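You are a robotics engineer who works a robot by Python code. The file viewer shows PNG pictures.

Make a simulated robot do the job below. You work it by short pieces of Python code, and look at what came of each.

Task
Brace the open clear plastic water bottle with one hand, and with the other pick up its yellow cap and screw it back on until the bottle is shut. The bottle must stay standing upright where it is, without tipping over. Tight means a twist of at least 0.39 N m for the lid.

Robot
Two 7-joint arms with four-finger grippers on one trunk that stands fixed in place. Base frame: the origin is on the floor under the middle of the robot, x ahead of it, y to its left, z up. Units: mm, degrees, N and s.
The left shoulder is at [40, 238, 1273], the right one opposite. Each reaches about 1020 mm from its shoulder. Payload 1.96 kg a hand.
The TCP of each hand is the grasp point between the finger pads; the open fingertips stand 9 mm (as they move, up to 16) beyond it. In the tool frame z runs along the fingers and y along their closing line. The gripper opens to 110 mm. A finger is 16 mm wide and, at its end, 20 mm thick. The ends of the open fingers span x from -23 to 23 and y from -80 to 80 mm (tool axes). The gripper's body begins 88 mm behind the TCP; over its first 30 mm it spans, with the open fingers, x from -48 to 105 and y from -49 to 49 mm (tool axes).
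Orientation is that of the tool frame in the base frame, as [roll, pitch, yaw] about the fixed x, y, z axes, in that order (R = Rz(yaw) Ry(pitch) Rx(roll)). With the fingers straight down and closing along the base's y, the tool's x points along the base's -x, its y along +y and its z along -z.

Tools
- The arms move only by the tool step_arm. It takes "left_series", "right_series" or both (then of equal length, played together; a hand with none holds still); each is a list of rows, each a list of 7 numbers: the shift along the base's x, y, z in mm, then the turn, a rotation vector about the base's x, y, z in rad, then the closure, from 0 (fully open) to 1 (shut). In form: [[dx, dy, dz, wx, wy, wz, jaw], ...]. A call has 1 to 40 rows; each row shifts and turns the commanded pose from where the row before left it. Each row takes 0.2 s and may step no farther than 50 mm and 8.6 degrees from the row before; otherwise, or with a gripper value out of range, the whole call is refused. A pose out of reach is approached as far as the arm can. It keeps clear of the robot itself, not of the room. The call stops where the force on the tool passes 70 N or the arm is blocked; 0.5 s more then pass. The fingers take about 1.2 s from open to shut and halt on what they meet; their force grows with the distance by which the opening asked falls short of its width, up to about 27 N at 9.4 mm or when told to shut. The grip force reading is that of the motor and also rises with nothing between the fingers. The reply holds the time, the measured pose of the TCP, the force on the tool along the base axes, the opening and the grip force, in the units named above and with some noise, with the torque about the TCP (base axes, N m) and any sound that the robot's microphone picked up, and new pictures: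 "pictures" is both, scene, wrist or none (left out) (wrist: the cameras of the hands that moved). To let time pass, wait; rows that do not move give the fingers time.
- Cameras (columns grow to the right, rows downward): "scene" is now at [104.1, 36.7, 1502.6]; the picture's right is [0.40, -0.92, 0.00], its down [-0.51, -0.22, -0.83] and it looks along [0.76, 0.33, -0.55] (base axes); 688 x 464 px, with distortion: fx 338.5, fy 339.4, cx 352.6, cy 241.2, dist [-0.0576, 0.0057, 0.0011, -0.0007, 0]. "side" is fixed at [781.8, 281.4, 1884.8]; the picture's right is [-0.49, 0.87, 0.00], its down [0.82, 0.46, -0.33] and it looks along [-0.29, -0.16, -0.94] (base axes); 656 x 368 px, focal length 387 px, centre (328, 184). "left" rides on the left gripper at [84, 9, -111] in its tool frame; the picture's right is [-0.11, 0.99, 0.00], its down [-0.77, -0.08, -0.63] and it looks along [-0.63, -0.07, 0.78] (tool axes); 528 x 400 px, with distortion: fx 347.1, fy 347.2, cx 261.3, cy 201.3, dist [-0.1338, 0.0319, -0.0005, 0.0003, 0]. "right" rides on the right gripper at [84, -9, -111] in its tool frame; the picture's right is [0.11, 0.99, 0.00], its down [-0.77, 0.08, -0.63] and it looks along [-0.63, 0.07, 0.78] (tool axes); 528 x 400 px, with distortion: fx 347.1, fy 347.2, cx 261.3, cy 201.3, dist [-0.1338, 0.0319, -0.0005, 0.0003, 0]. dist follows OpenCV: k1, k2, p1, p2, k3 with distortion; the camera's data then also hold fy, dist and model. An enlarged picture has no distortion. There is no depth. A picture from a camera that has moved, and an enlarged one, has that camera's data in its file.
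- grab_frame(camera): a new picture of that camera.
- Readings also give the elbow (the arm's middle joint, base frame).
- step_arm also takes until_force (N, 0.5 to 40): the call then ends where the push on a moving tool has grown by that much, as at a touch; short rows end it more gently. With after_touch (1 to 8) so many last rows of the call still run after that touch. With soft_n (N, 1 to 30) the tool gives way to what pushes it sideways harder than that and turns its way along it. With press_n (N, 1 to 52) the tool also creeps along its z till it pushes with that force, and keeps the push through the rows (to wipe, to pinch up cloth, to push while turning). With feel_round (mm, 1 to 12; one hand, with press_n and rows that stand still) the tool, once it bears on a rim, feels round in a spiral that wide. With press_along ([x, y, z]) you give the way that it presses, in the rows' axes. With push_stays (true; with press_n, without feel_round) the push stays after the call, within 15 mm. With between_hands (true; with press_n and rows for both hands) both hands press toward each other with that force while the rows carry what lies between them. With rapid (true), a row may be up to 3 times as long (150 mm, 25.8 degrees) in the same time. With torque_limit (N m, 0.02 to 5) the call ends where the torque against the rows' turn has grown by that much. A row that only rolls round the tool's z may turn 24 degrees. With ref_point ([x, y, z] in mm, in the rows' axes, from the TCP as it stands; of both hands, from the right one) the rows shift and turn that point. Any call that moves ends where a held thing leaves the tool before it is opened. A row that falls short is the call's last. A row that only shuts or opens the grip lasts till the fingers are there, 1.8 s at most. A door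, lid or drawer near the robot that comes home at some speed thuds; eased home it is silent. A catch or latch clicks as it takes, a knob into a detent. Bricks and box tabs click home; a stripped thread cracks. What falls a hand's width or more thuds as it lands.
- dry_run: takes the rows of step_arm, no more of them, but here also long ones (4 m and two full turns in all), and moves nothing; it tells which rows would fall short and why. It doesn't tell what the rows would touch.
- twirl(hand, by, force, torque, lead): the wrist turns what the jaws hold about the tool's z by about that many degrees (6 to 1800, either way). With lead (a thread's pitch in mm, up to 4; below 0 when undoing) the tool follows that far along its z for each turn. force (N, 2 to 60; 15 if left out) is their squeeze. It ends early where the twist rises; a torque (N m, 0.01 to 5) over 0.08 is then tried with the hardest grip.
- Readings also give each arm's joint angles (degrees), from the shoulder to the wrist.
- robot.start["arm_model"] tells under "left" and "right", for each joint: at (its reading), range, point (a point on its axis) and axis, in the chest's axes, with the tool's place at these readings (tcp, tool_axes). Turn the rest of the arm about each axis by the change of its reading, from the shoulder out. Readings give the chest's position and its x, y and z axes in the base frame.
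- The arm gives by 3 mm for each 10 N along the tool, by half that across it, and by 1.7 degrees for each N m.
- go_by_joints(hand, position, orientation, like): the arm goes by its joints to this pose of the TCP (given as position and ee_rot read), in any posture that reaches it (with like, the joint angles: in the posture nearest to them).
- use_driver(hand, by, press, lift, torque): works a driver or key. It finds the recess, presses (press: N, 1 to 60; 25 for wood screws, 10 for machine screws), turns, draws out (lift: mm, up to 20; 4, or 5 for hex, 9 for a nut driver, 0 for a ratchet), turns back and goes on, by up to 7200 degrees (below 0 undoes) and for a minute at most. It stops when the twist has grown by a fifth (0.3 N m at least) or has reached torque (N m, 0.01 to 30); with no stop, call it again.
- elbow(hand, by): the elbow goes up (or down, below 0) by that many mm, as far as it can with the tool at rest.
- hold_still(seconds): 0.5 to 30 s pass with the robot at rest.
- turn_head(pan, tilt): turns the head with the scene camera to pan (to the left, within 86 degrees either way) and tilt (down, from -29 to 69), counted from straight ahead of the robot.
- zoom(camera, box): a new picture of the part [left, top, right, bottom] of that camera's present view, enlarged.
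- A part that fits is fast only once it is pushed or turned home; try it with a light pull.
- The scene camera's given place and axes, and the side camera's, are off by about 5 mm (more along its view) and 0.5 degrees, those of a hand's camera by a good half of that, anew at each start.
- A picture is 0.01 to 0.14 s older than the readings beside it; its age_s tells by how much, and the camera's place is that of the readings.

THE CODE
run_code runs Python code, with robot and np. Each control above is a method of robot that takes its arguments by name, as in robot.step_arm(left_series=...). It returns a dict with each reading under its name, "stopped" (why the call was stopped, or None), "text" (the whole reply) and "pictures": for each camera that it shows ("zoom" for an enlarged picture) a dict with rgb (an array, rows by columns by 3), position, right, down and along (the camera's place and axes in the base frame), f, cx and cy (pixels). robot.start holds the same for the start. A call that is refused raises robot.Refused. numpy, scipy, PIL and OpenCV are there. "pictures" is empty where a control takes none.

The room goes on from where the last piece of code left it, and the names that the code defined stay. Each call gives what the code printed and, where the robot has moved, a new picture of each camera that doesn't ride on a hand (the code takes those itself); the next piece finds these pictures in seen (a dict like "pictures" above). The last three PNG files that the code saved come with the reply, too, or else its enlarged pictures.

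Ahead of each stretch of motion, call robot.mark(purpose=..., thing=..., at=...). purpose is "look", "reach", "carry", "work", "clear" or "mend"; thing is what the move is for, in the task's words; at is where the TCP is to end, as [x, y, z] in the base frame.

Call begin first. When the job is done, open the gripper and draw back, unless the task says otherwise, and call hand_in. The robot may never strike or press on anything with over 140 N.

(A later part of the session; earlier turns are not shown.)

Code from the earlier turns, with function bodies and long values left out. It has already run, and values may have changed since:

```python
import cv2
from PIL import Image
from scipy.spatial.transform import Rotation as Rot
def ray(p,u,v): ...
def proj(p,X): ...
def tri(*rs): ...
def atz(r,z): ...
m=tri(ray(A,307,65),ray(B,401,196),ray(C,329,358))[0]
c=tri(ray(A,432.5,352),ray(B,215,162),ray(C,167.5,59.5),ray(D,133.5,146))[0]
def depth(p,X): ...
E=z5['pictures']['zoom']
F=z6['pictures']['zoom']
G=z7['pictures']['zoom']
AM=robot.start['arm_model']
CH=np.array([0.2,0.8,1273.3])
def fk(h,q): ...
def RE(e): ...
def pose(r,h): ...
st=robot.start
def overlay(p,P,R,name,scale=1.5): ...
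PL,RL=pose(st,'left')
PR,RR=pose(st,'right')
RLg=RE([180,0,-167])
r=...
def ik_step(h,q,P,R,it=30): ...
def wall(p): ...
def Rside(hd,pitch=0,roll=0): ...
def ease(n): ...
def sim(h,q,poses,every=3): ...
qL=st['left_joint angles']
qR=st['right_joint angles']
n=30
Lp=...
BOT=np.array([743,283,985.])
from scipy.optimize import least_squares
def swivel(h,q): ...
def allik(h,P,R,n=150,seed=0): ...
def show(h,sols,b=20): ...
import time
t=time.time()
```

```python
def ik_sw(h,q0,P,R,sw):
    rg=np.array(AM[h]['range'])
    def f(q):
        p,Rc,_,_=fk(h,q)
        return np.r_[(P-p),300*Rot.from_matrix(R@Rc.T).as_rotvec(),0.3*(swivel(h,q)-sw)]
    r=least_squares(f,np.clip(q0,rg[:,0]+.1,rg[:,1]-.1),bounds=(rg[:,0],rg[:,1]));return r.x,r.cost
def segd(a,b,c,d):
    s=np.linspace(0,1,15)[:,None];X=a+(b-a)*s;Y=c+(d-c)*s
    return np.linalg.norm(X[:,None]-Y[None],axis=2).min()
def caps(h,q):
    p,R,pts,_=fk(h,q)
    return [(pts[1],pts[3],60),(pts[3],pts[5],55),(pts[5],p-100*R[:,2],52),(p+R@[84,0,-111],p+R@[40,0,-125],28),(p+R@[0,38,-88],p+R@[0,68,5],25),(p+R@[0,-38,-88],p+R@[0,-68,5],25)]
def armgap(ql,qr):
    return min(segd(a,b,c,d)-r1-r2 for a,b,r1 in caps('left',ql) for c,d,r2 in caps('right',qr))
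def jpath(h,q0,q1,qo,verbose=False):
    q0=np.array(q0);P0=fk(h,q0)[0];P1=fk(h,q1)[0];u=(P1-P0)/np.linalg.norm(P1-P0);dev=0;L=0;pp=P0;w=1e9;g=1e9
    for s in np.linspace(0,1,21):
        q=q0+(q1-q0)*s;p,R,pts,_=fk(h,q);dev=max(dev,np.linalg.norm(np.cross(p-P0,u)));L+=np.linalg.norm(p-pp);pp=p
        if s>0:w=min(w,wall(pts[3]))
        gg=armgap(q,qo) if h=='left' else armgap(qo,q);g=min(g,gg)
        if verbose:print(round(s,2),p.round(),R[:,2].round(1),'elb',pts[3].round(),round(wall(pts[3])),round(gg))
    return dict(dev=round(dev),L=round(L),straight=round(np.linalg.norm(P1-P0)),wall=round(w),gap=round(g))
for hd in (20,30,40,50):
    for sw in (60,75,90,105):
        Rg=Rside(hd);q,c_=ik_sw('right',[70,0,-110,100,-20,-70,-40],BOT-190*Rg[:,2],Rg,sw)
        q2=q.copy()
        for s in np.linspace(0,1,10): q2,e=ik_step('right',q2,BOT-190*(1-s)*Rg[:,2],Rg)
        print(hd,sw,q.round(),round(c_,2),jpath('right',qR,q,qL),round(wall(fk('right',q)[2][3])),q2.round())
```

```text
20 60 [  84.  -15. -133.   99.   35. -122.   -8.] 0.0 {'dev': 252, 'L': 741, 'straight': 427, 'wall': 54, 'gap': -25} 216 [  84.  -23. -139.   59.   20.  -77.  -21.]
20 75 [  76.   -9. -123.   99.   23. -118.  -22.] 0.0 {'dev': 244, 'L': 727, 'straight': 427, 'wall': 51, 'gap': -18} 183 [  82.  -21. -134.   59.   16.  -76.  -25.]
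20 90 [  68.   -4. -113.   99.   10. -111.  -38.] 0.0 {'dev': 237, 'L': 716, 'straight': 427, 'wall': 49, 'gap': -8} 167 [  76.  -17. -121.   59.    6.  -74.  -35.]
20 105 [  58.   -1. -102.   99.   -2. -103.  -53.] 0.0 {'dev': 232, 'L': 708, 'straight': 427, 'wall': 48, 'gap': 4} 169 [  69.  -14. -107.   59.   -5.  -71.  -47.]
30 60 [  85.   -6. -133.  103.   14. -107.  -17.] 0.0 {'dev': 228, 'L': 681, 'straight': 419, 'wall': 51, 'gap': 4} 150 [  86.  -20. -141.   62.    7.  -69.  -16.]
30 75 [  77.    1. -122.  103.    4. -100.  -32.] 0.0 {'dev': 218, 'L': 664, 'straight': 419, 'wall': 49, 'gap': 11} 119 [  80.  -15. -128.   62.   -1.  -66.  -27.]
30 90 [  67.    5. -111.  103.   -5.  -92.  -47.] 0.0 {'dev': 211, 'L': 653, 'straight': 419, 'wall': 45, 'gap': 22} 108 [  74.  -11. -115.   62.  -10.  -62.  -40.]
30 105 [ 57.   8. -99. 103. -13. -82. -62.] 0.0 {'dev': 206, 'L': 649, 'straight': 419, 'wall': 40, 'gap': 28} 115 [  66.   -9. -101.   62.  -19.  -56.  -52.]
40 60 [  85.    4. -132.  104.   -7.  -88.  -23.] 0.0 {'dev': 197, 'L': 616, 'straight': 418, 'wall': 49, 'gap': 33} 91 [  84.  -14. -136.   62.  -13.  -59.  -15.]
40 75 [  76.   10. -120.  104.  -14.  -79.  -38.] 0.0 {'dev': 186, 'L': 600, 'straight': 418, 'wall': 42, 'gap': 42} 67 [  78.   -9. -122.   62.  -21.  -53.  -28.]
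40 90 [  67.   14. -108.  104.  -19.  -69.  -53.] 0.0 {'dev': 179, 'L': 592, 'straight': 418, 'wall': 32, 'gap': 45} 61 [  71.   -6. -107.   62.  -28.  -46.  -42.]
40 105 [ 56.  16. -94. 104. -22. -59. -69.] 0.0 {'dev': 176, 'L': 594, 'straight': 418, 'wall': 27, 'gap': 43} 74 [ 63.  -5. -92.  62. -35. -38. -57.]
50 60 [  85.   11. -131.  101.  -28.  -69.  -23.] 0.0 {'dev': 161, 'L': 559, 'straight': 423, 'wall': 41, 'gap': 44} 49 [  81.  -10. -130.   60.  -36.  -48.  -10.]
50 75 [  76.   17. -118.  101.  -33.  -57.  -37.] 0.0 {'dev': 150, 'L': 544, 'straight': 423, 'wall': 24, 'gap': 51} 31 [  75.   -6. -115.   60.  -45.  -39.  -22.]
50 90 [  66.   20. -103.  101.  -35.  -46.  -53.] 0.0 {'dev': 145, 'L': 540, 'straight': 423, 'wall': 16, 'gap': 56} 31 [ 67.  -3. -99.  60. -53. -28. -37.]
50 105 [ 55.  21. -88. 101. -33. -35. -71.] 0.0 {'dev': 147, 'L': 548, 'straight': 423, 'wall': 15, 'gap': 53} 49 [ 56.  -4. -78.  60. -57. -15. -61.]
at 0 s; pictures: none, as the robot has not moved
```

```python
for hd in (35,45,55,65):
    for sw in (135,150,165,178):
      for q0 in ([30,-5,-50,100,-100,40,-100],[30,-5,-50,100,-100,40,100],[30,-5,-50,100,30,-30,-150]):
        Rg=Rside(hd);q,c_=ik_sw('right',q0,BOT-190*Rg[:,2],Rg,sw)
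        if c_>1:continue
        q2=q.copy()
        for s in np.linspace(0,1,20): q2,e=ik_step('right',q2,BOT-190*(1-s)*Rg[:,2],Rg)
        print(hd,sw,q.round(),jpath('right',qR,q,qL),round(wall(fk('right',q)[2][3])),q2.round(),round(e,2))
def rows_from(P,R,poses,jaw):
    rows=[]
    for i,(p,r) in enumerate(poses):
        j=jaw[i] if hasattr(jaw,'__len__') else jaw
        rows.append([float(x) for x in np.r_[p-P,Rot.from_matrix(r@R.T).as_rotvec(),j]]);P,R=p,r
    return rows
for hd in (25,35,45,55):
  for sg in (1,-1):
    Rg=Rside(hd);W0=PR-228*RR[:,2];W1=BOT-(228+190)*Rg[:,2]
    Rp=[]
    for s in ease(32):
        R=Rside(18.6+(hd-18.6)*s,90*(1-s),sg*180*(1-s));Rp.append((W0+(W1-W0)*s+228*R[:,2],R))
    Rp+=[(BOT-190*(1-s)*Rg[:,2],Rg) for s in ease(6)]
    print(hd,sg,robot.dry_run(right_series=rows_from(PR,RR,Rp,0))['text'][:600])
```

```text
35 135 [ 36.  10. -71. 104. -22. -52. -98.] {'dev': 195, 'L': 650, 'straight': 418, 'wall': 34, 'gap': 13} 167 [ 48.  -9. -67.  62. -37. -31. -87.] 0.0
35 150 [  26.    5.  -59.  104.  -20.  -43. -117.] {'dev': 202, 'L': 688, 'straight': 418, 'wall': 38, 'gap': -14} 226 [  41.  -13.  -51.   62.  -36.  -22. -110.] 0.0
35 165 [  18.   -1.  -47.  104.  -12.  -37. -140.] {'dev': 210, 'L': 748, 'straight': 418, 'wall': 42, 'gap': -52} 294 [  36.  -18.  -39.   62.  -24.  -16. -139.] 0.0
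35 178 [  12.   -7.  -38.  104.    0.  -33. -163.] {'dev': 215, 'L': 822, 'straight': 418, 'wall': 45, 'gap': -81} 357 [  33.  -22.  -31.   62.   -9.  -13. -164.] 0.0
45 135 [  35.   14.  -63.  103.  -13.  -31. -116.] {'dev': 174, 'L': 637, 'straight': 420, 'wall': 28, 'gap': -2} 142 [  46.   -8.  -57.   61.  -24.  -11. -117.] 0.0
45 150 [  26.    9.  -50.  103.    5.  -28. -146.] {'dev': 184, 'L': 721, 'straight': 420, 'wall': 34, 'gap': -57} 203 [  42.  -11.  -50.   61.   -0.  -10. -150.] 0.0
45 165 [  20.    2.  -40.  103.   23.  -30. -172.] {'dev': 195, 'L': 819, 'straight': 420, 'wall': 40, 'gap': -57} 263 [  40.  -13.  -45.   61.   17.  -10. -172.] 0.0
45 178 [  14.   -6.  -29.  103. -159.   36.  -34.] {'dev': 161, 'L': 555, 'straight': 420, 'wall': 44, 'gap': 36} 335 [  36.  -17.  -34.   61. -143.   14.  -36.] 0.0
45 178 [  14.   -6.  -29.  103. -159.   36.  -34.] {'dev': 161, 'L': 555, 'straight': 420, 'wall': 44, 'gap': 36} 335 [  36.  -17.  -34.   61. -143.   14.  -36.] 0.0
55 135 [  35.   17.  -56.   97. -158.   16.    9.] {'dev': 116, 'L': 511, 'straight': 428, 'wall': 25, 'gap': 55} 125 [  52.   -5.  -66.   58. -149.   -1.   14.] 0.0
55 135 [  35.   17.  -56.   97. -158.   16.    9.] {'dev': 116, 'L': 511, 'straight': 428, 'wall': 25, 'gap': 55} 125 [  52.   -5.  -66.   58. -149.   -1.   14.] 0.0
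55 135 [  35.   17.  -56.   97.   29.  -16. -163.] {'dev': 169, 'L': 719, 'straight': 428, 'wall': 25, 'gap': -47} 125 [  52.   -5.  -66.   58.   30.    1. -166.] 0.0
55 150 [  28.   10.  -43.   97. -137.   25.  -27.] {'dev': 126, 'L': 516, 'straight': 428, 'wall': 33, 'gap': 49} 184 [  55.   -4.  -71.   57. -102.   -4.  -26.] 0.0
55 150 [  28.   10.  -43.   97. -137.   25.  -27.] {'dev': 126, 'L': 516, 'straight': 428, 'wall': 33, 'gap': 49} 184 [  55.   -4.  -71.   57. -102.   -4.  -26.] 0.0
55 165 [  22.    2.  -31.   97. -133.   36.  -47.] {'dev': 145, 'L': 540, 'straight': 428, 'wall': 40, 'gap': 39} 250 [  40.  -14.  -35.   57. -107.   22.  -70.] 0.0
55 165 [  22.    2.  -31.   97. -133.   36.  -47.] {'dev': 145, 'L': 540, 'straight': 428, 'wall': 40, 'gap': 39} 250 [  40.  -14.  -35.   57. -107.   22.  -70.] 0.0
55 178 [  18.   -5.  -21.   97. -135.   47.  -60.] {'dev': 162, 'L': 567, 'straight': 428, 'wall': 45, 'gap': 27} 308 [  37.  -21.  -21.   57. -118.   32.  -78.] 0.0
55 178 [  18.   -5.  -21.   97. -135.   47.  -60.] {'dev': 162, 'L': 567, 'straight': 428, 'wall': 45, 'gap': 27} 308 [  37.  -21.  -21.   57. -118.   32.  -78.] 0.0
65 135 [ 38.  17. -51.  88. -88.  22. -62.] {'dev': 119, 'L': 519, 'straight': 443, 'wall': 24, 'gap': 50} 112 [ 47. -11. -44.  50. -79.  29. -91.] 0.0
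65 135 [ 38.  17. -51.  88. -88.  22. -62.] {'dev': 119, 'L': 519, 'straight': 443, 'wall': 24, 'gap': 50} 112 [ 47. -11. -44.  50. -79.  29. -91.] 0.0
65 150 [  32.   10.  -38.   88. -102.   36.  -65.] {'dev': 130, 'L': 533, 'straight': 443, 'wall': 33, 'gap': 42} 166 [ 45. -14. -35.  50. -91.  35. -90.] 0.0
65 150 [  32.   10.  -38.   88. -102.   36.  -65.] {'dev': 130, 'L': 533, 'straight': 443, 'wall': 33, 'gap': 42} 166 [ 45. -14. -35.  50. -91.  35. -90.] 0.0
65 165 [  27.    2.  -26.   88. -114.   49.  -71.] {'dev': 144, 'L': 555, 'straight': 443, 'wall': 40, 'gap': 31} 224 [  43.  -18.  -24.   50. -104.   42.  -92.] 0.0
65 165 [  27.    2.  -26.   88. -114.   49.  -71.] {'dev': 144, 'L': 555, 'straight': 443, 'wall': 40, 'gap': 31} 224 [  43.  -18.  -24.   50. -104.   42.  -92.] 0.0
65 178 [  24.   -5.  -15.   88. -123.   61.  -78.] {'dev': 159, 'L': 581, 'straight': 443, 'wall': 45, 'gap': 18} 275 [  41.  -22.  -13.   50. -116.   48.  -95.] 0.0
65 178 [  24.   -5.  -15.   88. -123.   61.  -78.] {'dev': 159, 'L': 581, 'straight': 443, 'wall': 45, 'gap': 18} 275 [  41.  -22.  -13.   50. -116.   48.  -95.] 0.0
25 1 right hand would fall short: row 18, 19, 20, 21, 22, 23, 24, 25, 26, 27, 28, 29, 30, 31, 32, 33, 34, 35, 36, 37, 38 (row 18: joint 5 at its end (1 is at the shoulder); short by 4.0 mm and 2.0 degrees; another posture of the arm reaches the last pose)
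25 -1 right hand would fall short: row 19, 20, 21, 22, 23, 24, 25, 26, 27, 28, 29, 30, 31, 32, 33, 34, 35, 36, 37, 38 (row 19: joint 5 at its end (1 is at the shoulder); short by 19.0 mm and 11.0 degrees; another posture of the arm reaches the last pose)
35 1 right hand would fall short: row 18, 19, 20, 21, 22, 23, 24, 25, 26, 27, 28, 29, 30, 31, 32, 33, 34, 35, 36, 37, 38 (row 18: joint 5, 7 at its end (1 is at the shoulder); short by 17.0 mm and 9.0 degrees; another posture of the arm reaches the last pose)
35 -1 right hand would fall short: row 18, 19, 20, 21, 22, 23, 24, 25, 26, 27, 28, 29, 30, 31, 32, 33, 34, 35, 36, 37, 38 (row 18: joint 5 at its end (1 is at the shoulder); short by 15.0 mm and 8.0 degrees; another posture of the arm reaches the last pose)
45 1 right hand would fall short: row 18, 19, 20, 21, 22, 23, 24, 25, 26, 27, 28, 29, 30, 31, 32, 33, 34, 35, 36, 37, 38 (row 18: joint 5, 7 at its end (1 is at the shoulder); short by 21.0 mm and 12.0 degrees; another posture of the arm reaches the last pose)
45 -1 right hand would fall short: row 18, 19, 20, 21, 22, 23, 24, 25, 26, 27, 28, 29, 30, 31, 32, 33, 34, 35, 36, 37, 38 (row 18: joint 5 at its end (1 is at the shoulder); short by 20.0 mm and 10.0 degrees; another posture of the arm reaches the last pose)
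55 1 right hand would fall short: row 17, 18, 19, 20, 21, 22, 23, 24, 25, 26, 27, 28, 29, 30, 31, 32, 33, 34, 35, 36, 37, 38 (row 17: joint 5, 7 at its end (1 is at the shoulder); short by 5.0 mm and 3.0 degrees; another posture of the arm reaches the last pose)
55 -1 right hand would fall short: row 18, 19, 20, 21, 22, 23, 24, 25, 26, 27, 28, 29, 30, 31 (row 18: joint 5 at its end (1 is at the shoulder); short by 11.0 mm and 5.0 degrees; another posture of the arm reaches the last pose)
at 0 s; pictures: scene, side
```

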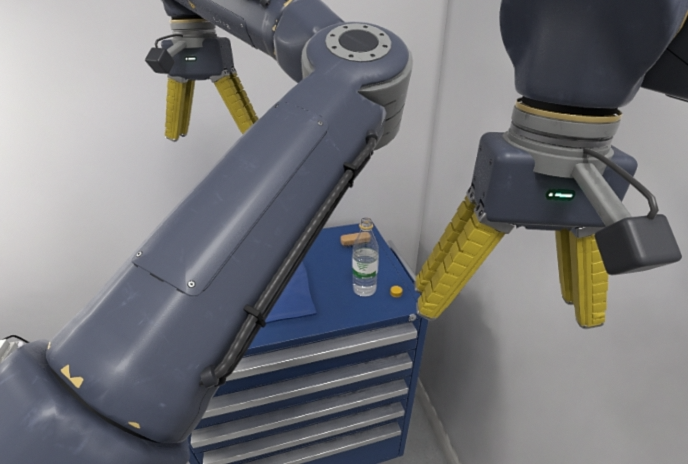

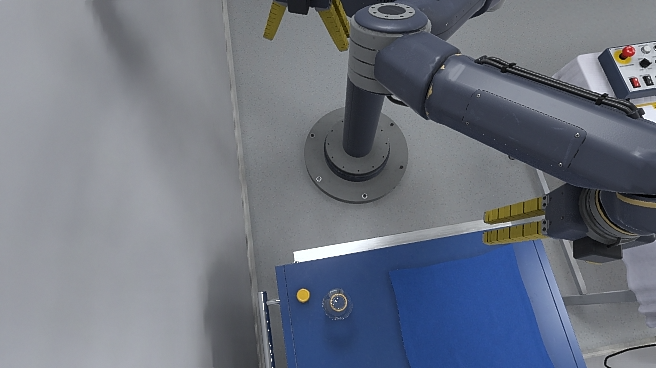

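```python
def ik_sw(h,q0,P,R,sw):
    rg=np.array(AM[h]['range'])
    def f(q):
        p,Rc,_,_=fk(h,q)
        return np.r_[(P-p),300*Rot.from_matrix(R@Rc.T).as_rotvec(),0.3*((swivel(h,q)-sw+180)%360-180)]
    r=least_squares(f,np.clip(q0,rg[:,0]+.1,rg[:,1]-.1),bounds=(rg[:,0],rg[:,1]));return r.x,r.cost
print('now',wall(fk('right',qR)[2][3]))
for hd in (40,45,50,55,60):
  for back in (170,200):
    for sw in (175,185,195):
        Rg=Rside(hd);q,c_=ik_sw('right',[20,-5,-25,100,-140,45,-55],BOT-back*Rg[:,2]+[0,0,15],Rg,sw)
        if c_>1:continue
        q2=q.copy()
        for s in np.linspace(0,1,20): q2,e=ik_step('right',q2,BOT-back*(1-s)*Rg[:,2],Rg)
        print(hd,back,sw,q.round(),jpath('right',qR,q,qL),q2.round(),round(e,2))
print()
for z in (1000,1060,1150):
  for sw in (38,45,52):
    q,c_=ik_sw('left',[105,-18,135,55,25,75,150],np.array([763,195,z]),RLg,sw)
    print(z,sw,q.round(),round(c_,2),fk('left',q)[2][3].round(),jpath('left',qL,q,[18,-5,-21,97,-135,47,-60]))
z8=robot.zoom(camera='right',box=[130,0,290,230]);H=z8['pictures']['zoom']
z9=robot.zoom(camera='side',box=[160,100,330,200]);I_=z9['pictures']['zoom']
```

```text
now 48.307699020096834
40 170 195 [   9.  -20.  -21.  102. -164.   41.  -49.] {'dev': 196, 'L': 614, 'straight': 421, 'wall': 49, 'gap': 15} [  32.  -23.  -25.   62. -154.   16.  -37.] 0.01
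40 200 195 [   6.  -19.  -21.  107. -164.   44.  -50.] {'dev': 194, 'L': 597, 'straight': 401, 'wall': 48, 'gap': 23} [  32.  -23.  -25.   62. -154.   16.  -37.] 0.01
45 170 175 [  17.   -6.  -32.  101. -163.   35.  -28.] {'dev': 154, 'L': 548, 'straight': 423, 'wall': 45, 'gap': 35} [  37.  -16.  -37.   61. -148.   13.  -28.] 0.0
45 170 185 [  14.  -12.  -25.  101. -158.   40.  -43.] {'dev': 173, 'L': 576, 'straight': 423, 'wall': 47, 'gap': 25} [  35.  -20.  -29.   61. -139.   17.  -47.] 0.0
45 170 195 [  12.  -18.  -18.  101. -155.   46.  -56.] {'dev': 191, 'L': 608, 'straight': 423, 'wall': 48, 'gap': 14} [  33.  -23.  -22.   61. -136.   21.  -59.] 0.0
45 200 175 [  15.   -4.  -31.  106. -163.   37.  -28.] {'dev': 152, 'L': 528, 'straight': 402, 'wall': 43, 'gap': 40} [  37.  -16.  -36.   61. -147.   13.  -29.] 0.0
45 200 185 [  11.  -10.  -24.  106. -158.   43.  -43.] {'dev': 170, 'L': 556, 'straight': 402, 'wall': 46, 'gap': 31} [  35.  -20.  -28.   61. -138.   18.  -49.] 0.0
45 200 195 [   9.  -17.  -18.  106. -156.   49.  -56.] {'dev': 187, 'L': 588, 'straight': 402, 'wall': 48, 'gap': 21} [  33.  -23.  -22.   61. -136.   21.  -59.] 0.0
50 170 175 [  19.   -5.  -28.   99. -148.   39.  -42.] {'dev': 157, 'L': 555, 'straight': 426, 'wall': 45, 'gap': 32} [  38.  -16.  -35.   60. -123.   17.  -54.] 0.0
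50 170 185 [  16.  -11.  -21.   99. -147.   46.  -54.] {'dev': 173, 'L': 581, 'straight': 426, 'wall': 47, 'gap': 21} [  35.  -21.  -22.   60. -125.   26.  -69.] 0.0
50 170 195 [  14.  -18.  -14.   99. -148.   53.  -65.] {'dev': 189, 'L': 611, 'straight': 426, 'wall': 48, 'gap': 8} [  34.  -23.  -19.   60. -127.   28.  -73.] 0.0
50 200 175 [  16.   -3.  -27.  104. -148.   41.  -43.] {'dev': 155, 'L': 536, 'straight': 406, 'wall': 43, 'gap': 37} [  38.  -16.  -34.   60. -123.   18.  -56.] 0.0
50 200 185 [  14.  -10.  -20.  104. -148.   49.  -55.] {'dev': 170, 'L': 562, 'straight': 406, 'wall': 46, 'gap': 26} [  35.  -22.  -21.   60. -126.   27.  -70.] 0.0
50 200 195 [  11.  -16.  -13.  104. -149.   56.  -65.] {'dev': 185, 'L': 592, 'straight': 406, 'wall': 48, 'gap': 14} [  34.  -23.  -19.   60. -127.   28.  -73.] 0.0
55 170 175 [  21.   -5.  -25.   96. -137.   44.  -54.] {'dev': 158, 'L': 561, 'straight': 430, 'wall': 45, 'gap': 27} [  38.  -19.  -25.   57. -115.   29.  -76.] 0.0
55 170 185 [  19.  -11.  -17.   96. -139.   52.  -64.] {'dev': 172, 'L': 585, 'straight': 430, 'wall': 47, 'gap': 16} [  36.  -23.  -16.   57. -122.   36.  -82.] 0.0
55 170 195 [  17.  -17.  -10.   96. -143.   60.  -73.] {'dev': 186, 'L': 614, 'straight': 430, 'wall': 49, 'gap': 2} [  36.  -23.  -16.   57. -122.   36.  -82.] 0.0
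55 200 175 [  19.   -3.  -23.  100. -137.   47.  -55.] {'dev': 155, 'L': 543, 'straight': 412, 'wall': 43, 'gap': 32} [  38.  -19.  -24.   57. -116.   30.  -77.] 0.0
55 200 185 [  16.  -10.  -16.  100. -140.   55.  -64.] {'dev': 168, 'L': 567, 'straight': 412, 'wall': 46, 'gap': 21} [  36.  -23.  -16.   57. -122.   36.  -82.] 0.0
55 200 195 [  15.  -16.   -9.  100. -144.   63.  -73.] {'dev': 181, 'L': 596, 'straight': 412, 'wall': 48, 'gap': 7} [  36.  -23.  -16.   57. -122.   36.  -82.] 0.0
60 170 175 [  24.   -5.  -21.   92. -128.   50.  -65.] {'dev': 157, 'L': 567, 'straight': 436, 'wall': 45, 'gap': 22} [  39.  -20.  -20.   54. -114.   39.  -86.] 0.0
60 170 185 [  22.  -11.  -14.   92. -134.   59.  -72.] {'dev': 170, 'L': 590, 'straight': 436, 'wall': 47, 'gap': 10} [  38.  -23.  -13.   54. -120.   43.  -89.] 0.0
60 170 195 [  21.  -17.   -6.   92. -140.   67.  -80.] {'dev': 183, 'L': 618, 'straight': 436, 'wall': 49, 'gap': -4} [  38.  -23.  -13.   54. -120.   43.  -89.] 0.0
60 200 175 [  21.   -3.  -20.   96. -129.   53.  -65.] {'dev': 154, 'L': 550, 'straight': 419, 'wall': 44, 'gap': 27} [  39.  -21.  -18.   54. -115.   39.  -87.] 0.0
60 200 185 [  20.   -9.  -12.   96. -134.   62.  -72.] {'dev': 166, 'L': 573, 'straight': 419, 'wall': 47, 'gap': 15} [  38.  -23.  -13.   54. -120.   43.  -89.] 0.01
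60 200 195 [  19.  -16.   -5.   96. -140.   71.  -80.] {'dev': 178, 'L': 601, 'straight': 419, 'wall': 48, 'gap': 0} [  38.  -23.  -13.   54. -120.   43.  -89.] 0.01

1000 38 [106. -18. 146.  56.  24.  73. 155.] 0.0 [ 457.  119. 1368.] {'dev': 69, 'L': 528, 'straight': 503, 'wall': 385, 'gap': 44}
1000 45 [105. -20. 139.  56.  30.  76. 151.] 0.0 [ 455.  105. 1355.] {'dev': 61, 'L': 523, 'straight': 503, 'wall': 376, 'gap': 44}
1000 52 [102. -22. 131.  56.  35.  80. 147.] 0.0 [ 454.   93. 1341.] {'dev': 55, 'L': 519, 'straight': 503, 'wall': 367, 'gap': 44}
1060 38 [111. -18. 146.  57.  20.  78. 153.] 0.0 [ 447.  119. 1404.] {'dev': 65, 'L': 488, 'straight': 464, 'wall': 391, 'gap': 68}
1060 45 [110. -20. 139.  57.  26.  82. 149.] 0.0 [ 446.  105. 1391.] {'dev': 57, 'L': 482, 'straight': 464, 'wall': 381, 'gap': 68}
1060 52 [107. -23. 132.  57.  31.  85. 146.] 0.0 [ 446.   92. 1377.] {'dev': 50, 'L': 478, 'straight': 464, 'wall': 371, 'gap': 68}
1150 38 [118. -17. 146.  54.  13.  88. 152.] 0.0 [ 432.  125. 1447.] {'dev': 61, 'L': 438, 'straight': 415, 'wall': 405, 'gap': 138}
1150 45 [116. -20. 139.  54.  19.  91. 148.] 0.0 [ 433.  112. 1435.] {'dev': 52, 'L': 432, 'straight': 415, 'wall': 394, 'gap': 138}
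1150 52 [114. -22. 132.  54.  24.  95. 144.] 0.0 [ 434.  100. 1422.] {'dev': 45, 'L': 428, 'straight': 415, 'wall': 384, 'gap': 138}
at 0 s; pictures: 022_zoom.png, 023_zoom.png
```

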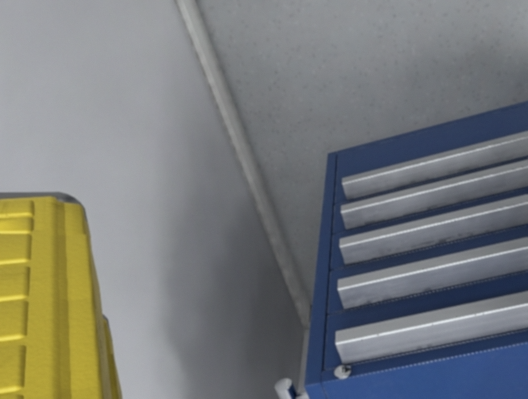

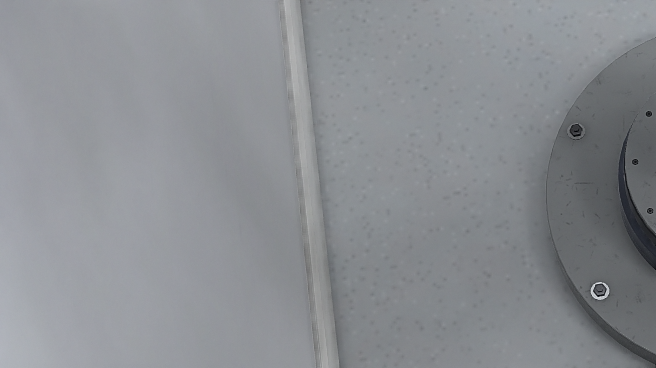

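```python
for p,uvs in ((H,[(196,0),(305,290)]),(I_,[(299,0),(339,367)])):
    a,b=[atz(ray(p,*uv),0) for uv in uvs];u=(b-a)/np.linalg.norm(b-a);nn=np.array([-u[1],u[0],0])
    print(a,b,np.degrees(np.arctan2(u[1],u[0])),'elbow to skirting foot',(np.array(st['right_elbow'])-a)@nn,wall(a),wall(b))
Rg=Rside(55);PW=BOT-185*Rg[:,2]+[0,0,15]
qW,c_=ik_sw('right',[20,-5,-25,100,-140,45,-55],PW,Rg,177)
print(PW,qW,Rot.from_matrix(Rg).as_euler('xyz',degrees=True))
print(jpath('right',qR,qW,qL,True))
qC,c_=ik_sw('left',[105,-18,135,55,25,75,150],np.array([763,195,913.]),RLg,45)
print(qC,armgap(qC,qW))
```

```text
[ 589.6 -262.4    0. ] [1171.8  215.     0. ] 39.35366229573253 elbow to skirting foot 44.60852256511664 5.207910472427898 11.031872895992592
[  19.8 -730.1   -0. ] [ 478.1 -356.7    0. ] 39.170667357009485 elbow to skirting foot 46.774581467513045 -0.8144147621664501 1.8705386933832244
[ 636.9  131.5 1000. ] [  19.3   -5.3  -22.4   98.1 -137.5   47.2  -56.4] [-125.  -90.    0.]
0.0 [ 366.    0. 1294.] [-0.  0. -1.] elb [ 439. -328. 1445.] 48 74
0.05 [ 375.   26. 1282.] [-0.   0.1 -1. ] elb [ 453. -321. 1414.] 46 59
0.1 [ 383.   52. 1273.] [-0.1  0.2 -1. ] elb [ 464. -313. 1382.] 45 46
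0.15 [ 391.   76. 1265.] [-0.1  0.3 -0.9] elb [ 472. -306. 1348.] 45 36
0.2 [ 400.  100. 1258.] [-0.1  0.4 -0.9] elb [ 478. -298. 1315.] 48 30
0.25 [ 408.  122. 1253.] [-0.1  0.5 -0.9] elb [ 481. -291. 1281.] 52 27
0.3 [ 418.  142. 1249.] [-0.1  0.6 -0.8] elb [ 481. -283. 1246.] 57 30
0.35 [ 429.  160. 1246.] [-0.2  0.7 -0.7] elb [ 478. -276. 1212.] 65 35
0.4 [ 442.  175. 1242.] [-0.2  0.8 -0.6] elb [ 472. -269. 1178.] 74 39
0.45 [ 457.  188. 1238.] [-0.2  0.8 -0.6] elb [ 464. -262. 1144.] 85 40
0.5 [ 473.  198. 1233.] [-0.1  0.9 -0.5] elb [ 453. -254. 1111.] 97 44
0.55 [ 491.  205. 1226.] [-0.1  0.9 -0.4] elb [ 439. -247. 1079.] 112 54
0.6 [ 510.  209. 1216.] [-0.1  1.  -0.3] elb [ 423. -240. 1048.] 128 68
0.65 [ 530.  209. 1203.] [ 0.   1.  -0.2] elb [ 404. -233. 1019.] 145 86
0.7 [ 550.  207. 1187.] [ 0.1  1.  -0.2] elb [ 382. -226.  991.] 164 109
0.75 [ 570.  201. 1167.] [ 0.1  1.  -0.1] elb [ 359. -219.  965.] 184 136
0.8 [ 589.  192. 1142.] [ 0.2  1.  -0. ] elb [ 334. -212.  941.] 205 167
0.85 [ 606.  181. 1113.] [ 0.3  0.9 -0. ] elb [ 306. -205.  920.] 228 202
0.9 [ 620.  167. 1079.] [0.4 0.9 0. ] elb [ 277. -198.  900.] 252 240
0.95 [ 631.  150. 1041.] [0.5 0.9 0. ] elb [ 246. -191.  883.] 276 280
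1.0 [ 637.  131. 1000.] [0.6 0.8 0. ] elb [ 215. -184.  869.] 302 323
{'dev': 159, 'L': 556, 'straight': 421, 'wall': 45, 'gap': 27}
[ 96.3 -19.3 137.7  52.3  33.9  70.6 153.3] 31.320586353405133
at 0 s; pictures: none, as the robot has not moved
```

```python
from scipy.spatial.transform import Slerp
def ease(n,k=0.6):
    s=np.arange(1,n+1)/n
    return s-np.sin(2*np.pi*s)/(2*np.pi)*k
def worstwall(W):
    Sh=np.array([40.2,-237.5,1273.3]);pts=fk('right',qR)[2];a=np.linalg.norm(pts[3]-Sh);b=np.linalg.norm(pts[5]-pts[3])
    d=np.linalg.norm(W-Sh);u=(W-Sh)/d;x=(a*a-b*b+d*d)/(2*d);r=np.sqrt(a*a-x*x);nn=np.array([-0.628,0.778,0])
    return wall(Sh+u*x)-r*np.sqrt(1-(nn@u)**2)
qR=np.array(qR);qL=np.array(qL)
cands={}
for hd,sw,q0 in ((55,177,qW),(65,160,qW),(35,75,[77,1,-122,103,4,-100,-32]),(40,70,[77,1,-122,103,4,-100,-32])):
    Rg=Rside(hd);PW=BOT-185*Rg[:,2]+[0,0,15];q1,c_=ik_sw('right',q0,PW,Rg,sw)
    W0=PR-228*RR[:,2];W1=PW-228*Rg[:,2];Rp=[]
    for s in ease(34,0.4):
        R=fk('right',qR+(q1-qR)*s)[1];R=Rot.from_matrix(R).as_matrix();Rp.append((W0+(W1-W0)*s+228*R[:,2],R))
    Rp+=[(PW+(BOT-PW)*s,Rg) for s in ease(6)]
    rows=rows_from(PR,RR,Rp,0);cands[hd]=Rp
    print(hd,'maxturn',np.degrees(np.linalg.norm(np.array(rows)[:,3:6],axis=1)).max(),'worst wall',min(worstwall(p-228*R[:,2]) for p,R in Rp),robot.dry_run(right_series=rows)['text'][:400])
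    o=sim('right',qR,Rp,4)
```

```text
55 maxturn 6.957791265920765 worst wall -2.674800639812645 every row is in reach
3 [ 368.   30. 1257.] [ 103.   15.  -69.  120. -106.  117. -126.] elb [ 461. -325. 1384.] wr [ 377.   -5. 1482.] wall 38 0.0
7 [ 370.   70. 1219.] [  92.   15.  -65.  122. -111.  108. -115.] elb [ 475. -320. 1305.] wr [ 390.  -10. 1431.] wall 33 0.0
11 [ 375.  119. 1184.] [  78.   14.  -61.  124. -117.   97. -104.] elb [ 471. -313. 1198.] wr [ 409.  -17. 1363.] wall 40 0.0
15 [ 397.  163. 1159.] [  61.   12.  -55.  123. -124.   84.  -92.] elb [ 433. -303. 1077.] wr [ 430.  -26. 1282.] wall 72 0.0
19 [ 447.  185. 1137.] [  44.    9.  -46.  119. -129.   71.  -81.] elb [ 364. -282.  974.] wr [ 453.  -34. 1197.] wall 131 0.0
23 [ 513.  181. 1104.] [  32.    4.  -37.  112. -132.   62.  -72.] elb [ 296. -250.  911.] wr [ 474.  -42. 1121.] wall 199 0.0
27 [ 574.  163. 1063.] [  24.   -1.  -30.  106. -134.   55.  -65.] elb [ 248. -217.  882.] wr [ 489.  -49. 1062.] wall 255 0.0
31 [ 618.  142. 1021.] [  20.   -4.  -24.  101. -137.   50.  -60.] elb [ 221. -190.  871.] wr [ 501.  -53. 1019.] wall 293 0.0
35 [663. 169. 996.] [  23.  -10.  -22.   90. -136.   45.  -60.] elb [ 235. -150.  884.] wr [533. -17. 996.] wall 316 0.0
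39 [743. 283. 985.] [  37.  -20.  -22.   57. -118.   32.  -78.] elb [312. -71. 964.] wr [612.  96. 985.] wall 328 0.0
65 maxturn 6.484668127662869 worst wall -13.770061530413727 every row is in reach
3 [ 368.   26. 1257.] [ 103.   16.  -69.  119. -105.  118. -126.] elb [ 460. -328. 1383.] wr [ 381.   -7. 1482.] wall 35 0.0
7 [ 371.   59. 1218.] [  92.   16.  -65.  121. -108.  109. -117.] elb [ 474. -328. 1303.] wr [ 401.  -16. 1431.] wall 27 0.0
11 [ 381.  100. 1181.] [  78.   16.  -61.  122. -113.   98. -107.] elb [ 468. -329. 1199.] wr [ 427.  -28. 1363.] wall 30 0.0
15 [ 408.  137. 1151.] [  62.   15.  -54.  119. -116.   86.  -97.] elb [ 433. -325. 1086.] wr [ 459.  -42. 1282.] wall 55 0.0
19 [ 462.  157. 1125.] [  47.   13.  -46.  114. -117.   75.  -89.] elb [ 377. -310.  993.] wr [ 492.  -57. 1197.] wall 102 0.0
23 [ 531.  156. 1093.] [  37.    9.  -38.  106. -117.   65.  -82.] elb [ 325. -285.  936.] wr [ 521.  -70. 1121.] wall 154 0.0
27 [ 595.  142. 1055.] [  31.    5.  -31.   98. -117.   59.  -76.] elb [ 292. -258.  908.] wr [ 544.  -80. 1062.] wall 195 0.0
31 [ 644.  124. 1018.] [  28.    2.  -26.   92. -117.   54.  -71.] elb [ 275. -237.  897.] wr [ 561.  -88. 1019.] wall 222 0.0
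35 [684. 157. 996.] [  30.   -4.  -25.   81. -117.   50.  -72.] elb [ 288. -194.  908.] wr [588. -49. 996.] wall 248 0.0
39 [743. 283. 985.] [  42.  -18.  -22.   50. -106.   43.  -92.] elb [343. -86. 986.] wr [647.  77. 985.] wall 297 0.0
35 maxturn 8.609377583928577 worst wall 36.12821713503297 every row is in reach
3 [ 347.   33. 1257.] [ 103.   14.  -68.  120. -103.  118. -125.] elb [ 464. -313. 1381.] wr [ 369.    3. 1482.] wall 45 0.0
7 [ 318.   80. 1222.] [  90.   10.  -63.  123. -104.  109. -113.] elb [ 481. -289. 1291.] wr [ 373.    7. 1431.] wall 53 0.0
11 [ 289.  144. 1199.] [  74.    6.  -57.  125. -109.   97.  -95.] elb [ 471. -256. 1169.] wr [ 378.   14. 1363.] wall 85 0.0
15 [ 299.  212. 1191.] [  56.    2.  -53.  125. -121.   83.  -75.] elb [ 418. -223. 1040.] wr [ 384.   21. 1282.] wall 144 0.0
19 [ 371.  254. 1170.] [  38.   -3.  -48.  122. -138.   71.  -56.] elb [ 328. -192.  939.] wr [ 390.   29. 1197.] wall 224 0.0
23 [ 465.  252. 1119.] [  23.   -8.  -41.  117. -156.   62.  -45.] elb [ 234. -154.  883.] wr [ 396.   35. 1121.] wall 313 0.0
27 [ 536.  224. 1062.] [  10.  -19.  -29.  112. -164.   56.  -49.] elb [140. -81. 870.] wr [ 400.   41. 1062.] wall 429 0.054
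31 [ 577.  192. 1018.] [   4.  -23.  -21.  107. -164.   46.  -53.] elb [ 97. -54. 873.] wr [ 404.   31. 1006.] wall 477 0.069
35 [629. 203. 996.] [   8.  -23.  -18.   96. -164.   35.  -50.] elb [129. -55. 879.] wr [446.  43. 973.] wall 456 0.132
39 [743. 283. 985.] [  29.  -23.  -19.   63. -164.   15.  -35.] elb [265. -55. 937.] wr [571. 103. 958.] wall 370 0.247
40 maxturn 8.27819000983349 worst wall 26.55116430598531 every row is in reach
3 [ 350.   29. 1257.] [ 103.   14.  -68.  120. -104.  118. -125.] elb [ 463. -317. 1383.] wr [ 371.    1. 1482.] wall 43 0.0
7 [ 327.   71. 1220.] [  91.   12.  -63.  123. -105.  110. -113.] elb [ 479. -298. 1296.] wr [ 377.    2. 1431.] wall 47 0.0
11 [ 303.  129. 1190.] [  75.    8.  -59.  125. -110.   98.  -96.] elb [ 472. -273. 1179.] wr [ 384.    5. 1363.] wall 71 0.0
15 [ 313.  192. 1175.] [  58.    5.  -54.  125. -120.   86.  -77.] elb [ 425. -247. 1052.] wr [ 394.    8. 1282.] wall 120 0.0
19 [ 379.  233. 1152.] [  40.    1.  -48.  122. -135.   74.  -59.] elb [ 343. -222.  950.] wr [ 404.   11. 1197.] wall 192 0.0
23 [ 470.  234. 1106.] [  26.   -4.  -41.  117. -150.   64.  -47.] elb [ 256. -188.  889.] wr [ 413.   14. 1121.] wall 272 0.0
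27 [ 541.  208. 1056.] [  17.   -9.  -34.  112. -161.   54.  -41.] elb [ 190. -150.  865.] wr [ 419.   16. 1062.] wall 344 0.0
31 [ 585.  179. 1016.] [   9.  -17.  -24.  107. -164.   47.  -47.] elb [137. -95. 864.] wr [ 425.   17. 1019.] wall 420 0.009
35 [637. 194. 996.] [  12.  -22.  -20.   96. -162.   38.  -50.] elb [154. -59. 883.] wr [462.  48. 996.] wall 437 0.0
39 [743. 283. 985.] [  32.  -23.  -25.   62. -154.   16.  -38.] elb [281. -52. 950.] wr [570. 133. 983.] wall 363 0.018
at 0 s; pictures: scene, side
```

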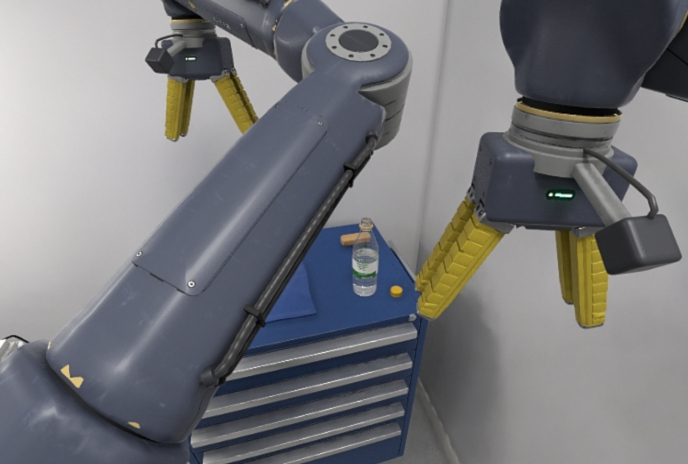

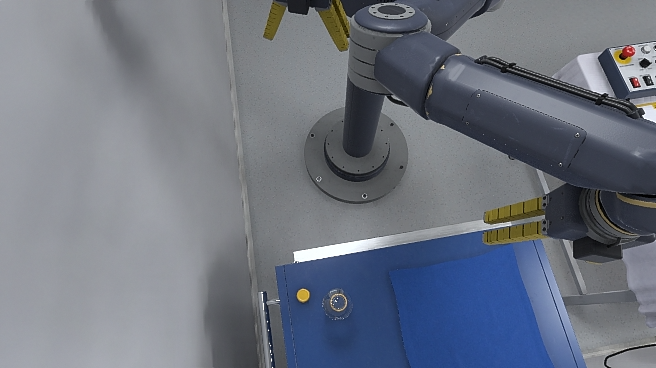

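```python
hd=50;Rg=Rside(hd);PW=BOT-185*Rg[:,2]+[0,0,10];q1,c_=ik_sw('right',qW,PW,Rg,175)
W0=PR-228*RR[:,2];W1=PW-228*Rg[:,2]
dR0=Rot.from_matrix(RR@fk('right',qR)[1].T).as_rotvec()
def mk(b,n=32):
    Rp=[]
    for s in ease(n,0.5):
        R=(Rot.from_rotvec(dR0*(1-s))*Rot.from_matrix(fk('right',qR+(q1-qR)*s)[1])).as_matrix()
        Rp.append((W0+(W1-W0)*s+np.array(b)*4*s*(1-s)+228*R[:,2],R))
    Rp[-1]=(PW,Rg)
    return Rp
for b in ([0,30,0],[20,40,0],[30,50,0],[40,50,0],[50,50,0],[40,60,0]):
    Rp=mk(b);q=qR.copy();g=1e9;w=1e9
    for p,R in Rp:
        q,e=ik_step('right',q,p,R);g=min(g,armgap(qL,q));w=min(w,wall(fk('right',q)[2][3]))
    rows=np.array(rows_from(PR,RR,Rp,0))
    print(b,'len',np.linalg.norm(rows[:,:3],axis=1).sum().round(),'gap',round(g),'wall',round(w),'worst',np.array([worstwall(p-228*R[:,2]) for p,R in Rp])[::4].round(),q.round(),np.degrees(np.linalg.norm(rows[:,3:6],axis=1)).max())
print(armgap(qC,q))
Rp=mk([30,50,0])
print(robot.dry_run(right_series=rows_from(PR,RR,Rp+[(PW+(BOT+10*Rg[:,2]-PW)*s,Rg) for s in ease(8)],0))['text'])
o=sim('right',qR,Rp,4)
```

```text
[0, 30, 0] len 556.0 gap 52 wall 45 worst [47. 43. 37. 31. 25. 23. 24. 26.] [  15.   -9.  -22.  101. -147.   45.  -53.] 8.13288948802251
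[20, 40, 0] len 557.0 gap 47 wall 45 worst [47. 44. 40. 35. 30. 28. 27. 28.] [  15.  -10.  -21.  101. -147.   46.  -54.] 8.13288948802251
[30, 50, 0] len 565.0 gap 42 wall 47 worst [47. 46. 44. 41. 37. 33. 30. 29.] [  15.  -10.  -21.  101. -147.   46.  -54.] 8.13288948802251
[40, 50, 0] len 561.0 gap 42 wall 46 worst [47. 45. 43. 40. 36. 33. 30. 29.] [  15.  -10.  -21.  101. -147.   46.  -54.] 8.13288948802251
[50, 50, 0] len 558.0 gap 42 wall 46 worst [47. 45. 42. 39. 36. 33. 31. 29.] [  15.  -10.  -21.  101. -147.   46.  -54.] 8.13288948802251
[40, 60, 0] len 574.0 gap 36 wall 47 worst [47. 47. 47. 46. 43. 38. 33. 30.] [  15.  -10.  -21.  101. -147.   46.  -54.] 8.13288948802251
27.154398673522763
every row is in reach
3 [ 376.   43. 1259.] [ 104.   14.  -70.  118. -107.  117. -126.] elb [ 461. -312. 1391.] wr [ 382.   10. 1485.] wall 47 0.0
7 [ 388.  104. 1219.] [  93.   11.  -67.  117. -113.  107. -115.] elb [ 479. -292. 1310.] wr [ 402.   22. 1431.] wall 52 0.0
11 [ 405.  178. 1180.] [  77.    8.  -63.  116. -123.   94. -100.] elb [ 475. -268. 1190.] wr [ 428.   32. 1353.] wall 73 0.0
15 [ 441.  234. 1151.] [  58.    4.  -55.  114. -133.   79.  -85.] elb [ 426. -244. 1054.] wr [ 452.   33. 1258.] wall 123 0.0
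19 [ 500.  242. 1121.] [  39.    0.  -45.  110. -140.   65.  -72.] elb [ 340. -216.  947.] wr [ 468.   21. 1163.] wall 199 0.0
23 [ 560.  212. 1077.] [  26.   -4.  -35.  106. -144.   56.  -63.] elb [ 260. -187.  891.] wr [ 476.    1. 1085.] wall 271 0.0
27 [ 600.  174. 1032.] [  19.   -8.  -27.  103. -146.   50.  -57.] elb [ 210. -165.  870.] wr [ 478.  -18. 1031.] wall 319 0.0
31 [624. 141. 995.] [  15.  -10.  -21.  101. -147.   46.  -54.] elb [ 182. -150.  862.] wr [478. -33. 995.] wall 349 0.0
at 0 s; pictures: scene, side
```

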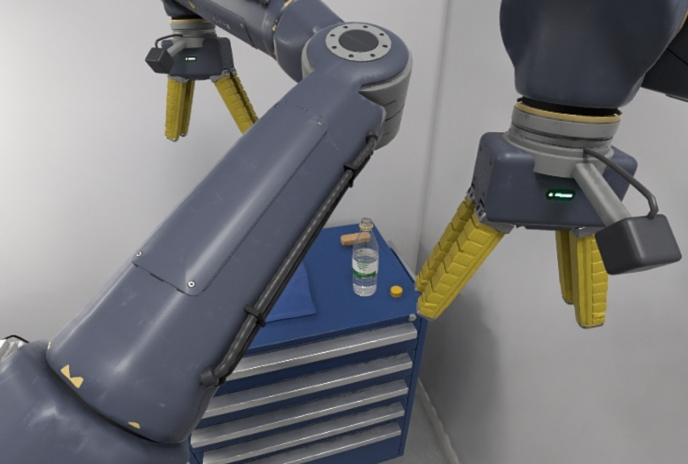

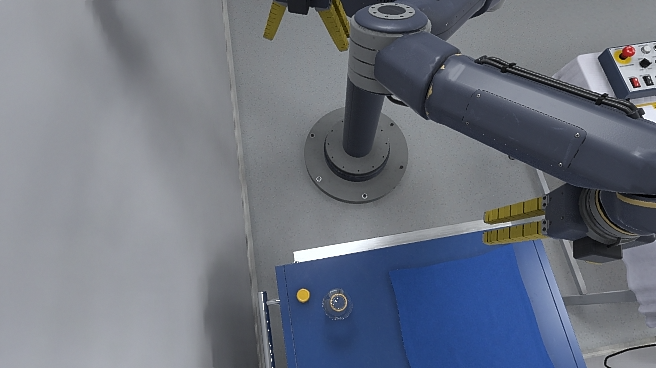

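```python
def rep(r,hs=('left','right')):
    print('t',r['time_s'],'stopped',r['stopped'])
    for h in hs:
        print(h,{k[len(h)+1:]:v for k,v in r.items() if k.startswith(h+'_')})
    print({k:v for k,v in r.items() if not k.startswith(('left_','right_','chest','head')) and k not in('text','pictures','time_s','stopped')})
def save(p,name): Image.fromarray(p['rgb']).save(name)
robot.mark(purpose='reach',thing='water bottle',at=[float(x) for x in PW])
r1=robot.step_arm(right_series=rows_from(PR,RR,Rp,0),pictures='wrist')
rep(r1);save(r1['pictures']['right'],'right.png')
cmd={'right':(PW.copy(),Rg.copy()),'left':(PL.copy(),RL.copy())}
print(Rot.from_matrix(pose(r1,'right')[1]@Rg.T).as_rotvec(degrees=True))
```

```text
t 6.9 stopped None
left {'position': [543.8, 486.9, 1345.7], 'ee_rot': [-180.0, -0.1, -161.3], 'ft_force': [0.1, 0.2, -0.5], 'moment': [0.02, -0.04, 0.02], 'gripper_width': 110.1, 'finger_force': 0.1, 'joint angles': [112.3, -11.6, 76.4, 82.9, 14.4, 141.3, 66.2], 'elbow': [445.0, 180.9, 1448.2]}
right {'position': [623.3, 141.3, 995.1], 'ee_rot': [-153.3, -89.9, 23.2], 'ft_force': [0.3, 0.3, -0.7], 'moment': [-0.04, 0.01, -0.01], 'gripper_width': 110.0, 'finger_force': 0.0, 'joint angles': [16.6, -6.0, -25.8, 100.9, -147.6, 41.5, -45.8], 'elbow': [194.9, -177.4, 859.4]}
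{"right joints allow a turn about the tool's z of": [0.0, -170.0]}
[-0.   0.1 -0.1]
at 7 s; pictures: scene, side, right.png
```

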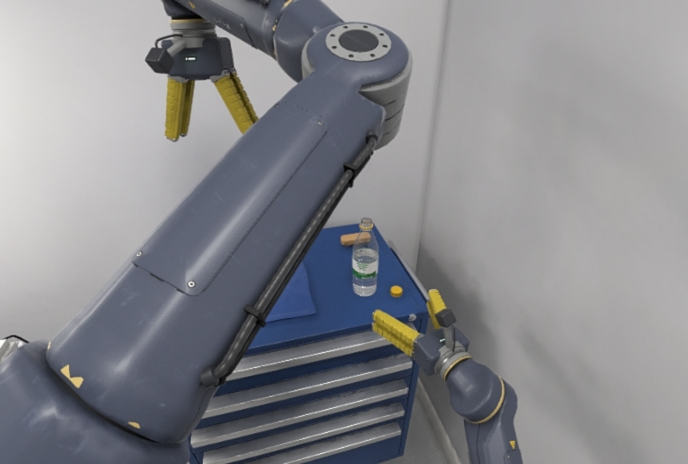

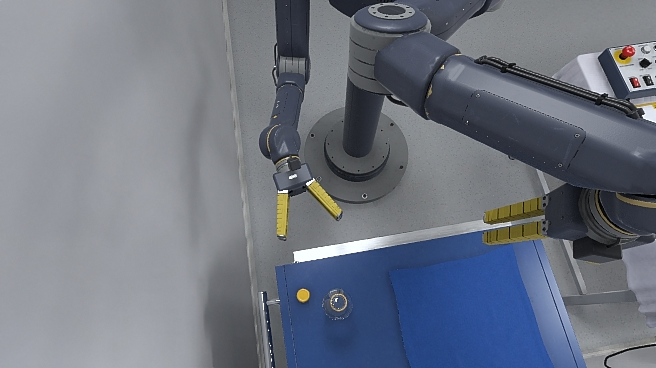

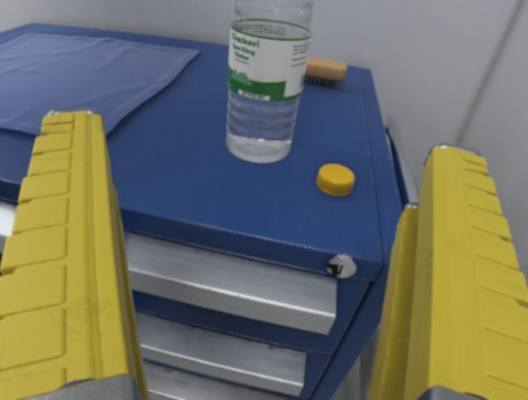

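```python
zz=robot.zoom(camera='right',box=[215,100,375,210]);J_=zz['pictures']['zoom']
PA=np.array([763.5,194,1185.])
qA,c_=ik_sw('left',[118,-18,140,54,15,90,150],PA,RLg,43)
print(qA,c_);print(jpath('left',qL,qA,r1['right_joint angles'],True))
q=qA.copy()
o=sim('left',qA,[(PA+[0,0,-272*s],RLg) for s in ease(12)],2)
print(armgap(o[-1][0],r1['right_joint angles']))
```

```text
[118.2 -18.2 141.   51.5  14.3  95.1 148.2] 7.966561495003971e-25
0.0 [ 543.  487. 1346.] [-0.  0. -1.] elb [ 444.  182. 1447.] 442 314
0.05 [ 552.  482. 1334.] [-0. -0. -1.] elb [ 444.  179. 1448.] 440 313
0.1 [ 561.  476. 1322.] [-0.1 -0.  -1. ] elb [ 443.  177. 1448.] 439 313
0.15 [ 570.  469. 1310.] [-0.1 -0.  -1. ] elb [ 443.  175. 1448.] 437 313
0.2 [ 580.  461. 1298.] [-0.1 -0.  -1. ] elb [ 442.  172. 1448.] 436 312
0.25 [ 590.  453. 1287.] [-0.1 -0.  -1. ] elb [ 442.  170. 1449.] 434 299
0.3 [ 601.  443. 1276.] [-0.2 -0.  -1. ] elb [ 441.  167. 1449.] 432 285
0.35 [ 612.  433. 1266.] [-0.2 -0.  -1. ] elb [ 441.  164. 1449.] 431 272
0.4 [ 623.  422. 1256.] [-0.2  0.  -1. ] elb [ 440.  161. 1449.] 429 259
0.45 [ 635.  409. 1246.] [-0.2  0.  -1. ] elb [ 440.  159. 1449.] 427 247
0.5 [ 647.  396. 1237.] [-0.2  0.  -1. ] elb [ 439.  155. 1449.] 425 235
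0.55 [ 659.  381. 1228.] [-0.2  0.  -1. ] elb [ 438.  152. 1450.] 423 225
0.6 [ 671.  365. 1220.] [-0.2  0.  -1. ] elb [ 437.  149. 1450.] 421 215
0.65 [ 683.  348. 1213.] [-0.2  0.  -1. ] elb [ 436.  146. 1450.] 419 208
0.7 [ 696.  329. 1206.] [-0.2  0.  -1. ] elb [ 435.  142. 1450.] 417 203
0.75 [ 708.  310. 1200.] [-0.1  0.  -1. ] elb [ 434.  139. 1451.] 415 195
0.8 [ 720.  289. 1195.] [-0.1  0.  -1. ] elb [ 433.  135. 1451.] 413 182
0.85 [ 731.  267. 1191.] [-0.1  0.  -1. ] elb [ 432.  132. 1451.] 411 171
0.9 [ 742.  244. 1188.] [-0.1  0.  -1. ] elb [ 431.  128. 1451.] 409 164
0.95 [ 753.  219. 1186.] [-0.  0. -1.] elb [ 430.  124. 1452.] 406 161
1.0 [ 764.  194. 1185.] [-0. -0. -1.] elb [ 429.  121. 1452.] 404 162
{'dev': 54, 'L': 420, 'straight': 401, 'wall': 404, 'gap': 161}
1 [ 764.  194. 1162.] [117. -19. 141.  53.  16.  92. 149.] elb [ 431.  117. 1444.] wr [ 763.  194. 1390.] wall 400 0.0
3 [ 764.  194. 1117.] [114. -19. 142.  55.  20.  86. 150.] elb [ 438.  113. 1424.] wr [ 763.  194. 1345.] wall 392 0.0
5 [ 764.  194. 1049.] [110. -19. 142.  57.  24.  79. 151.] elb [ 448.  110. 1390.] wr [ 763.  194. 1277.] wall 384 0.0
7 [764. 194. 981.] [104. -19. 142.  56.  27.  73. 153.] elb [ 459.  114. 1350.] wr [ 763.  194. 1209.] wall 380 0.0
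9 [764. 194. 936.] [100. -18. 142.  54.  29.  70. 155.] elb [ 465.  118. 1319.] wr [ 763.  194. 1164.] wall 380 0.0
11 [764. 194. 913.] [ 97. -18. 142.  52.  30.  69. 156.] elb [ 467.  122. 1302.] wr [ 763.  194. 1141.] wall 381 0.0
24.99517919650107
at 7 s; pictures: 033_zoom.png
```

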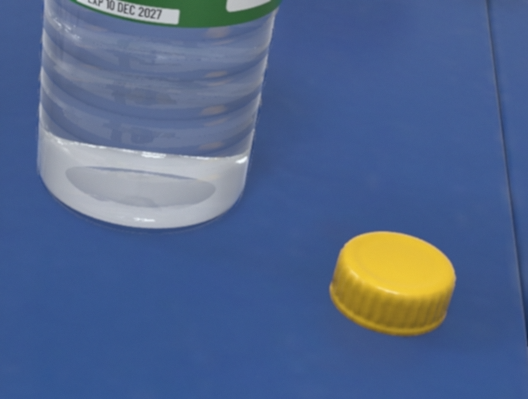

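```python
robot.mark(purpose='reach',thing='yellow cap',at=[float(x) for x in PA])
r2=robot.go_by_joints(hand='left',position=[float(x) for x in PA],orientation=[180,0,-167],like=[float(x) for x in qA])
rep(r2,('left',));cmd['left']=(PA.copy(),RLg.copy())
L1=robot.grab_frame(camera='left')['pictures']['left'];save(L1,'left.png')
print(proj(L1,c),proj(L1,m))
```

```text
t 9.6 stopped None
left {'position': [762.9, 192.2, 1185.2], 'ee_rot': [179.8, 0.0, -167.1], 'ft_force': [-0.2, 0.1, 0.9], 'moment': [-0.05, 0.02, -0.04], 'gripper_width': 110.1, 'finger_force': 0.1, 'joint angles': [117.0, -19.4, 136.7, 51.3, 17.2, 97.1, 145.9], 'elbow': [429.6, 113.5, 1443.1]}
{}
[266.1  30.8] [418.8  96.6]
at 10 s; pictures: scene, side, left.png
```

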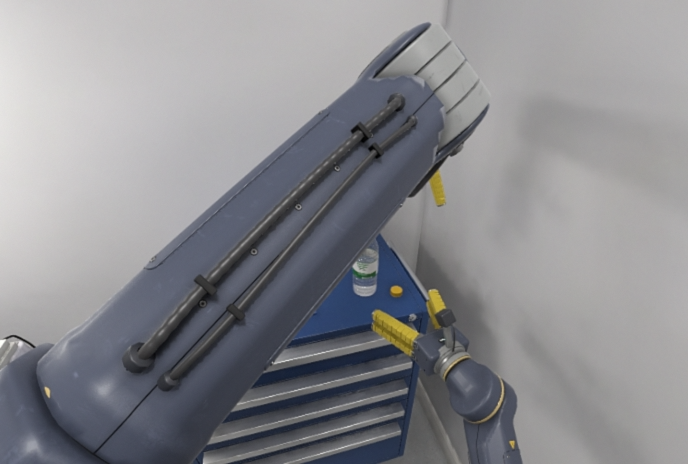

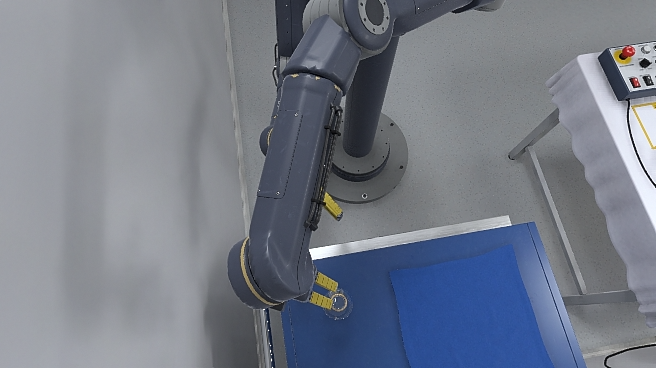

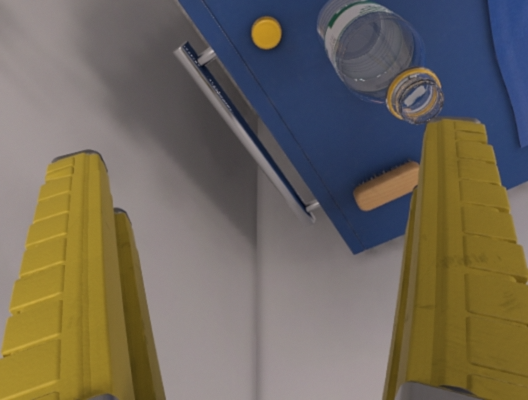

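```python
K1=robot.zoom(camera='left',box=[222,0,310,67])['pictures']['zoom']
K2=robot.zoom(camera='left',box=[366,58,466,134])['pictures']['zoom']
K3=robot.zoom(camera='side',box=[205,225,375,330])['pictures']['zoom']
```

```text
at 10 s; pictures: 037_zoom.png, 038_zoom.png, 039_zoom.png
```

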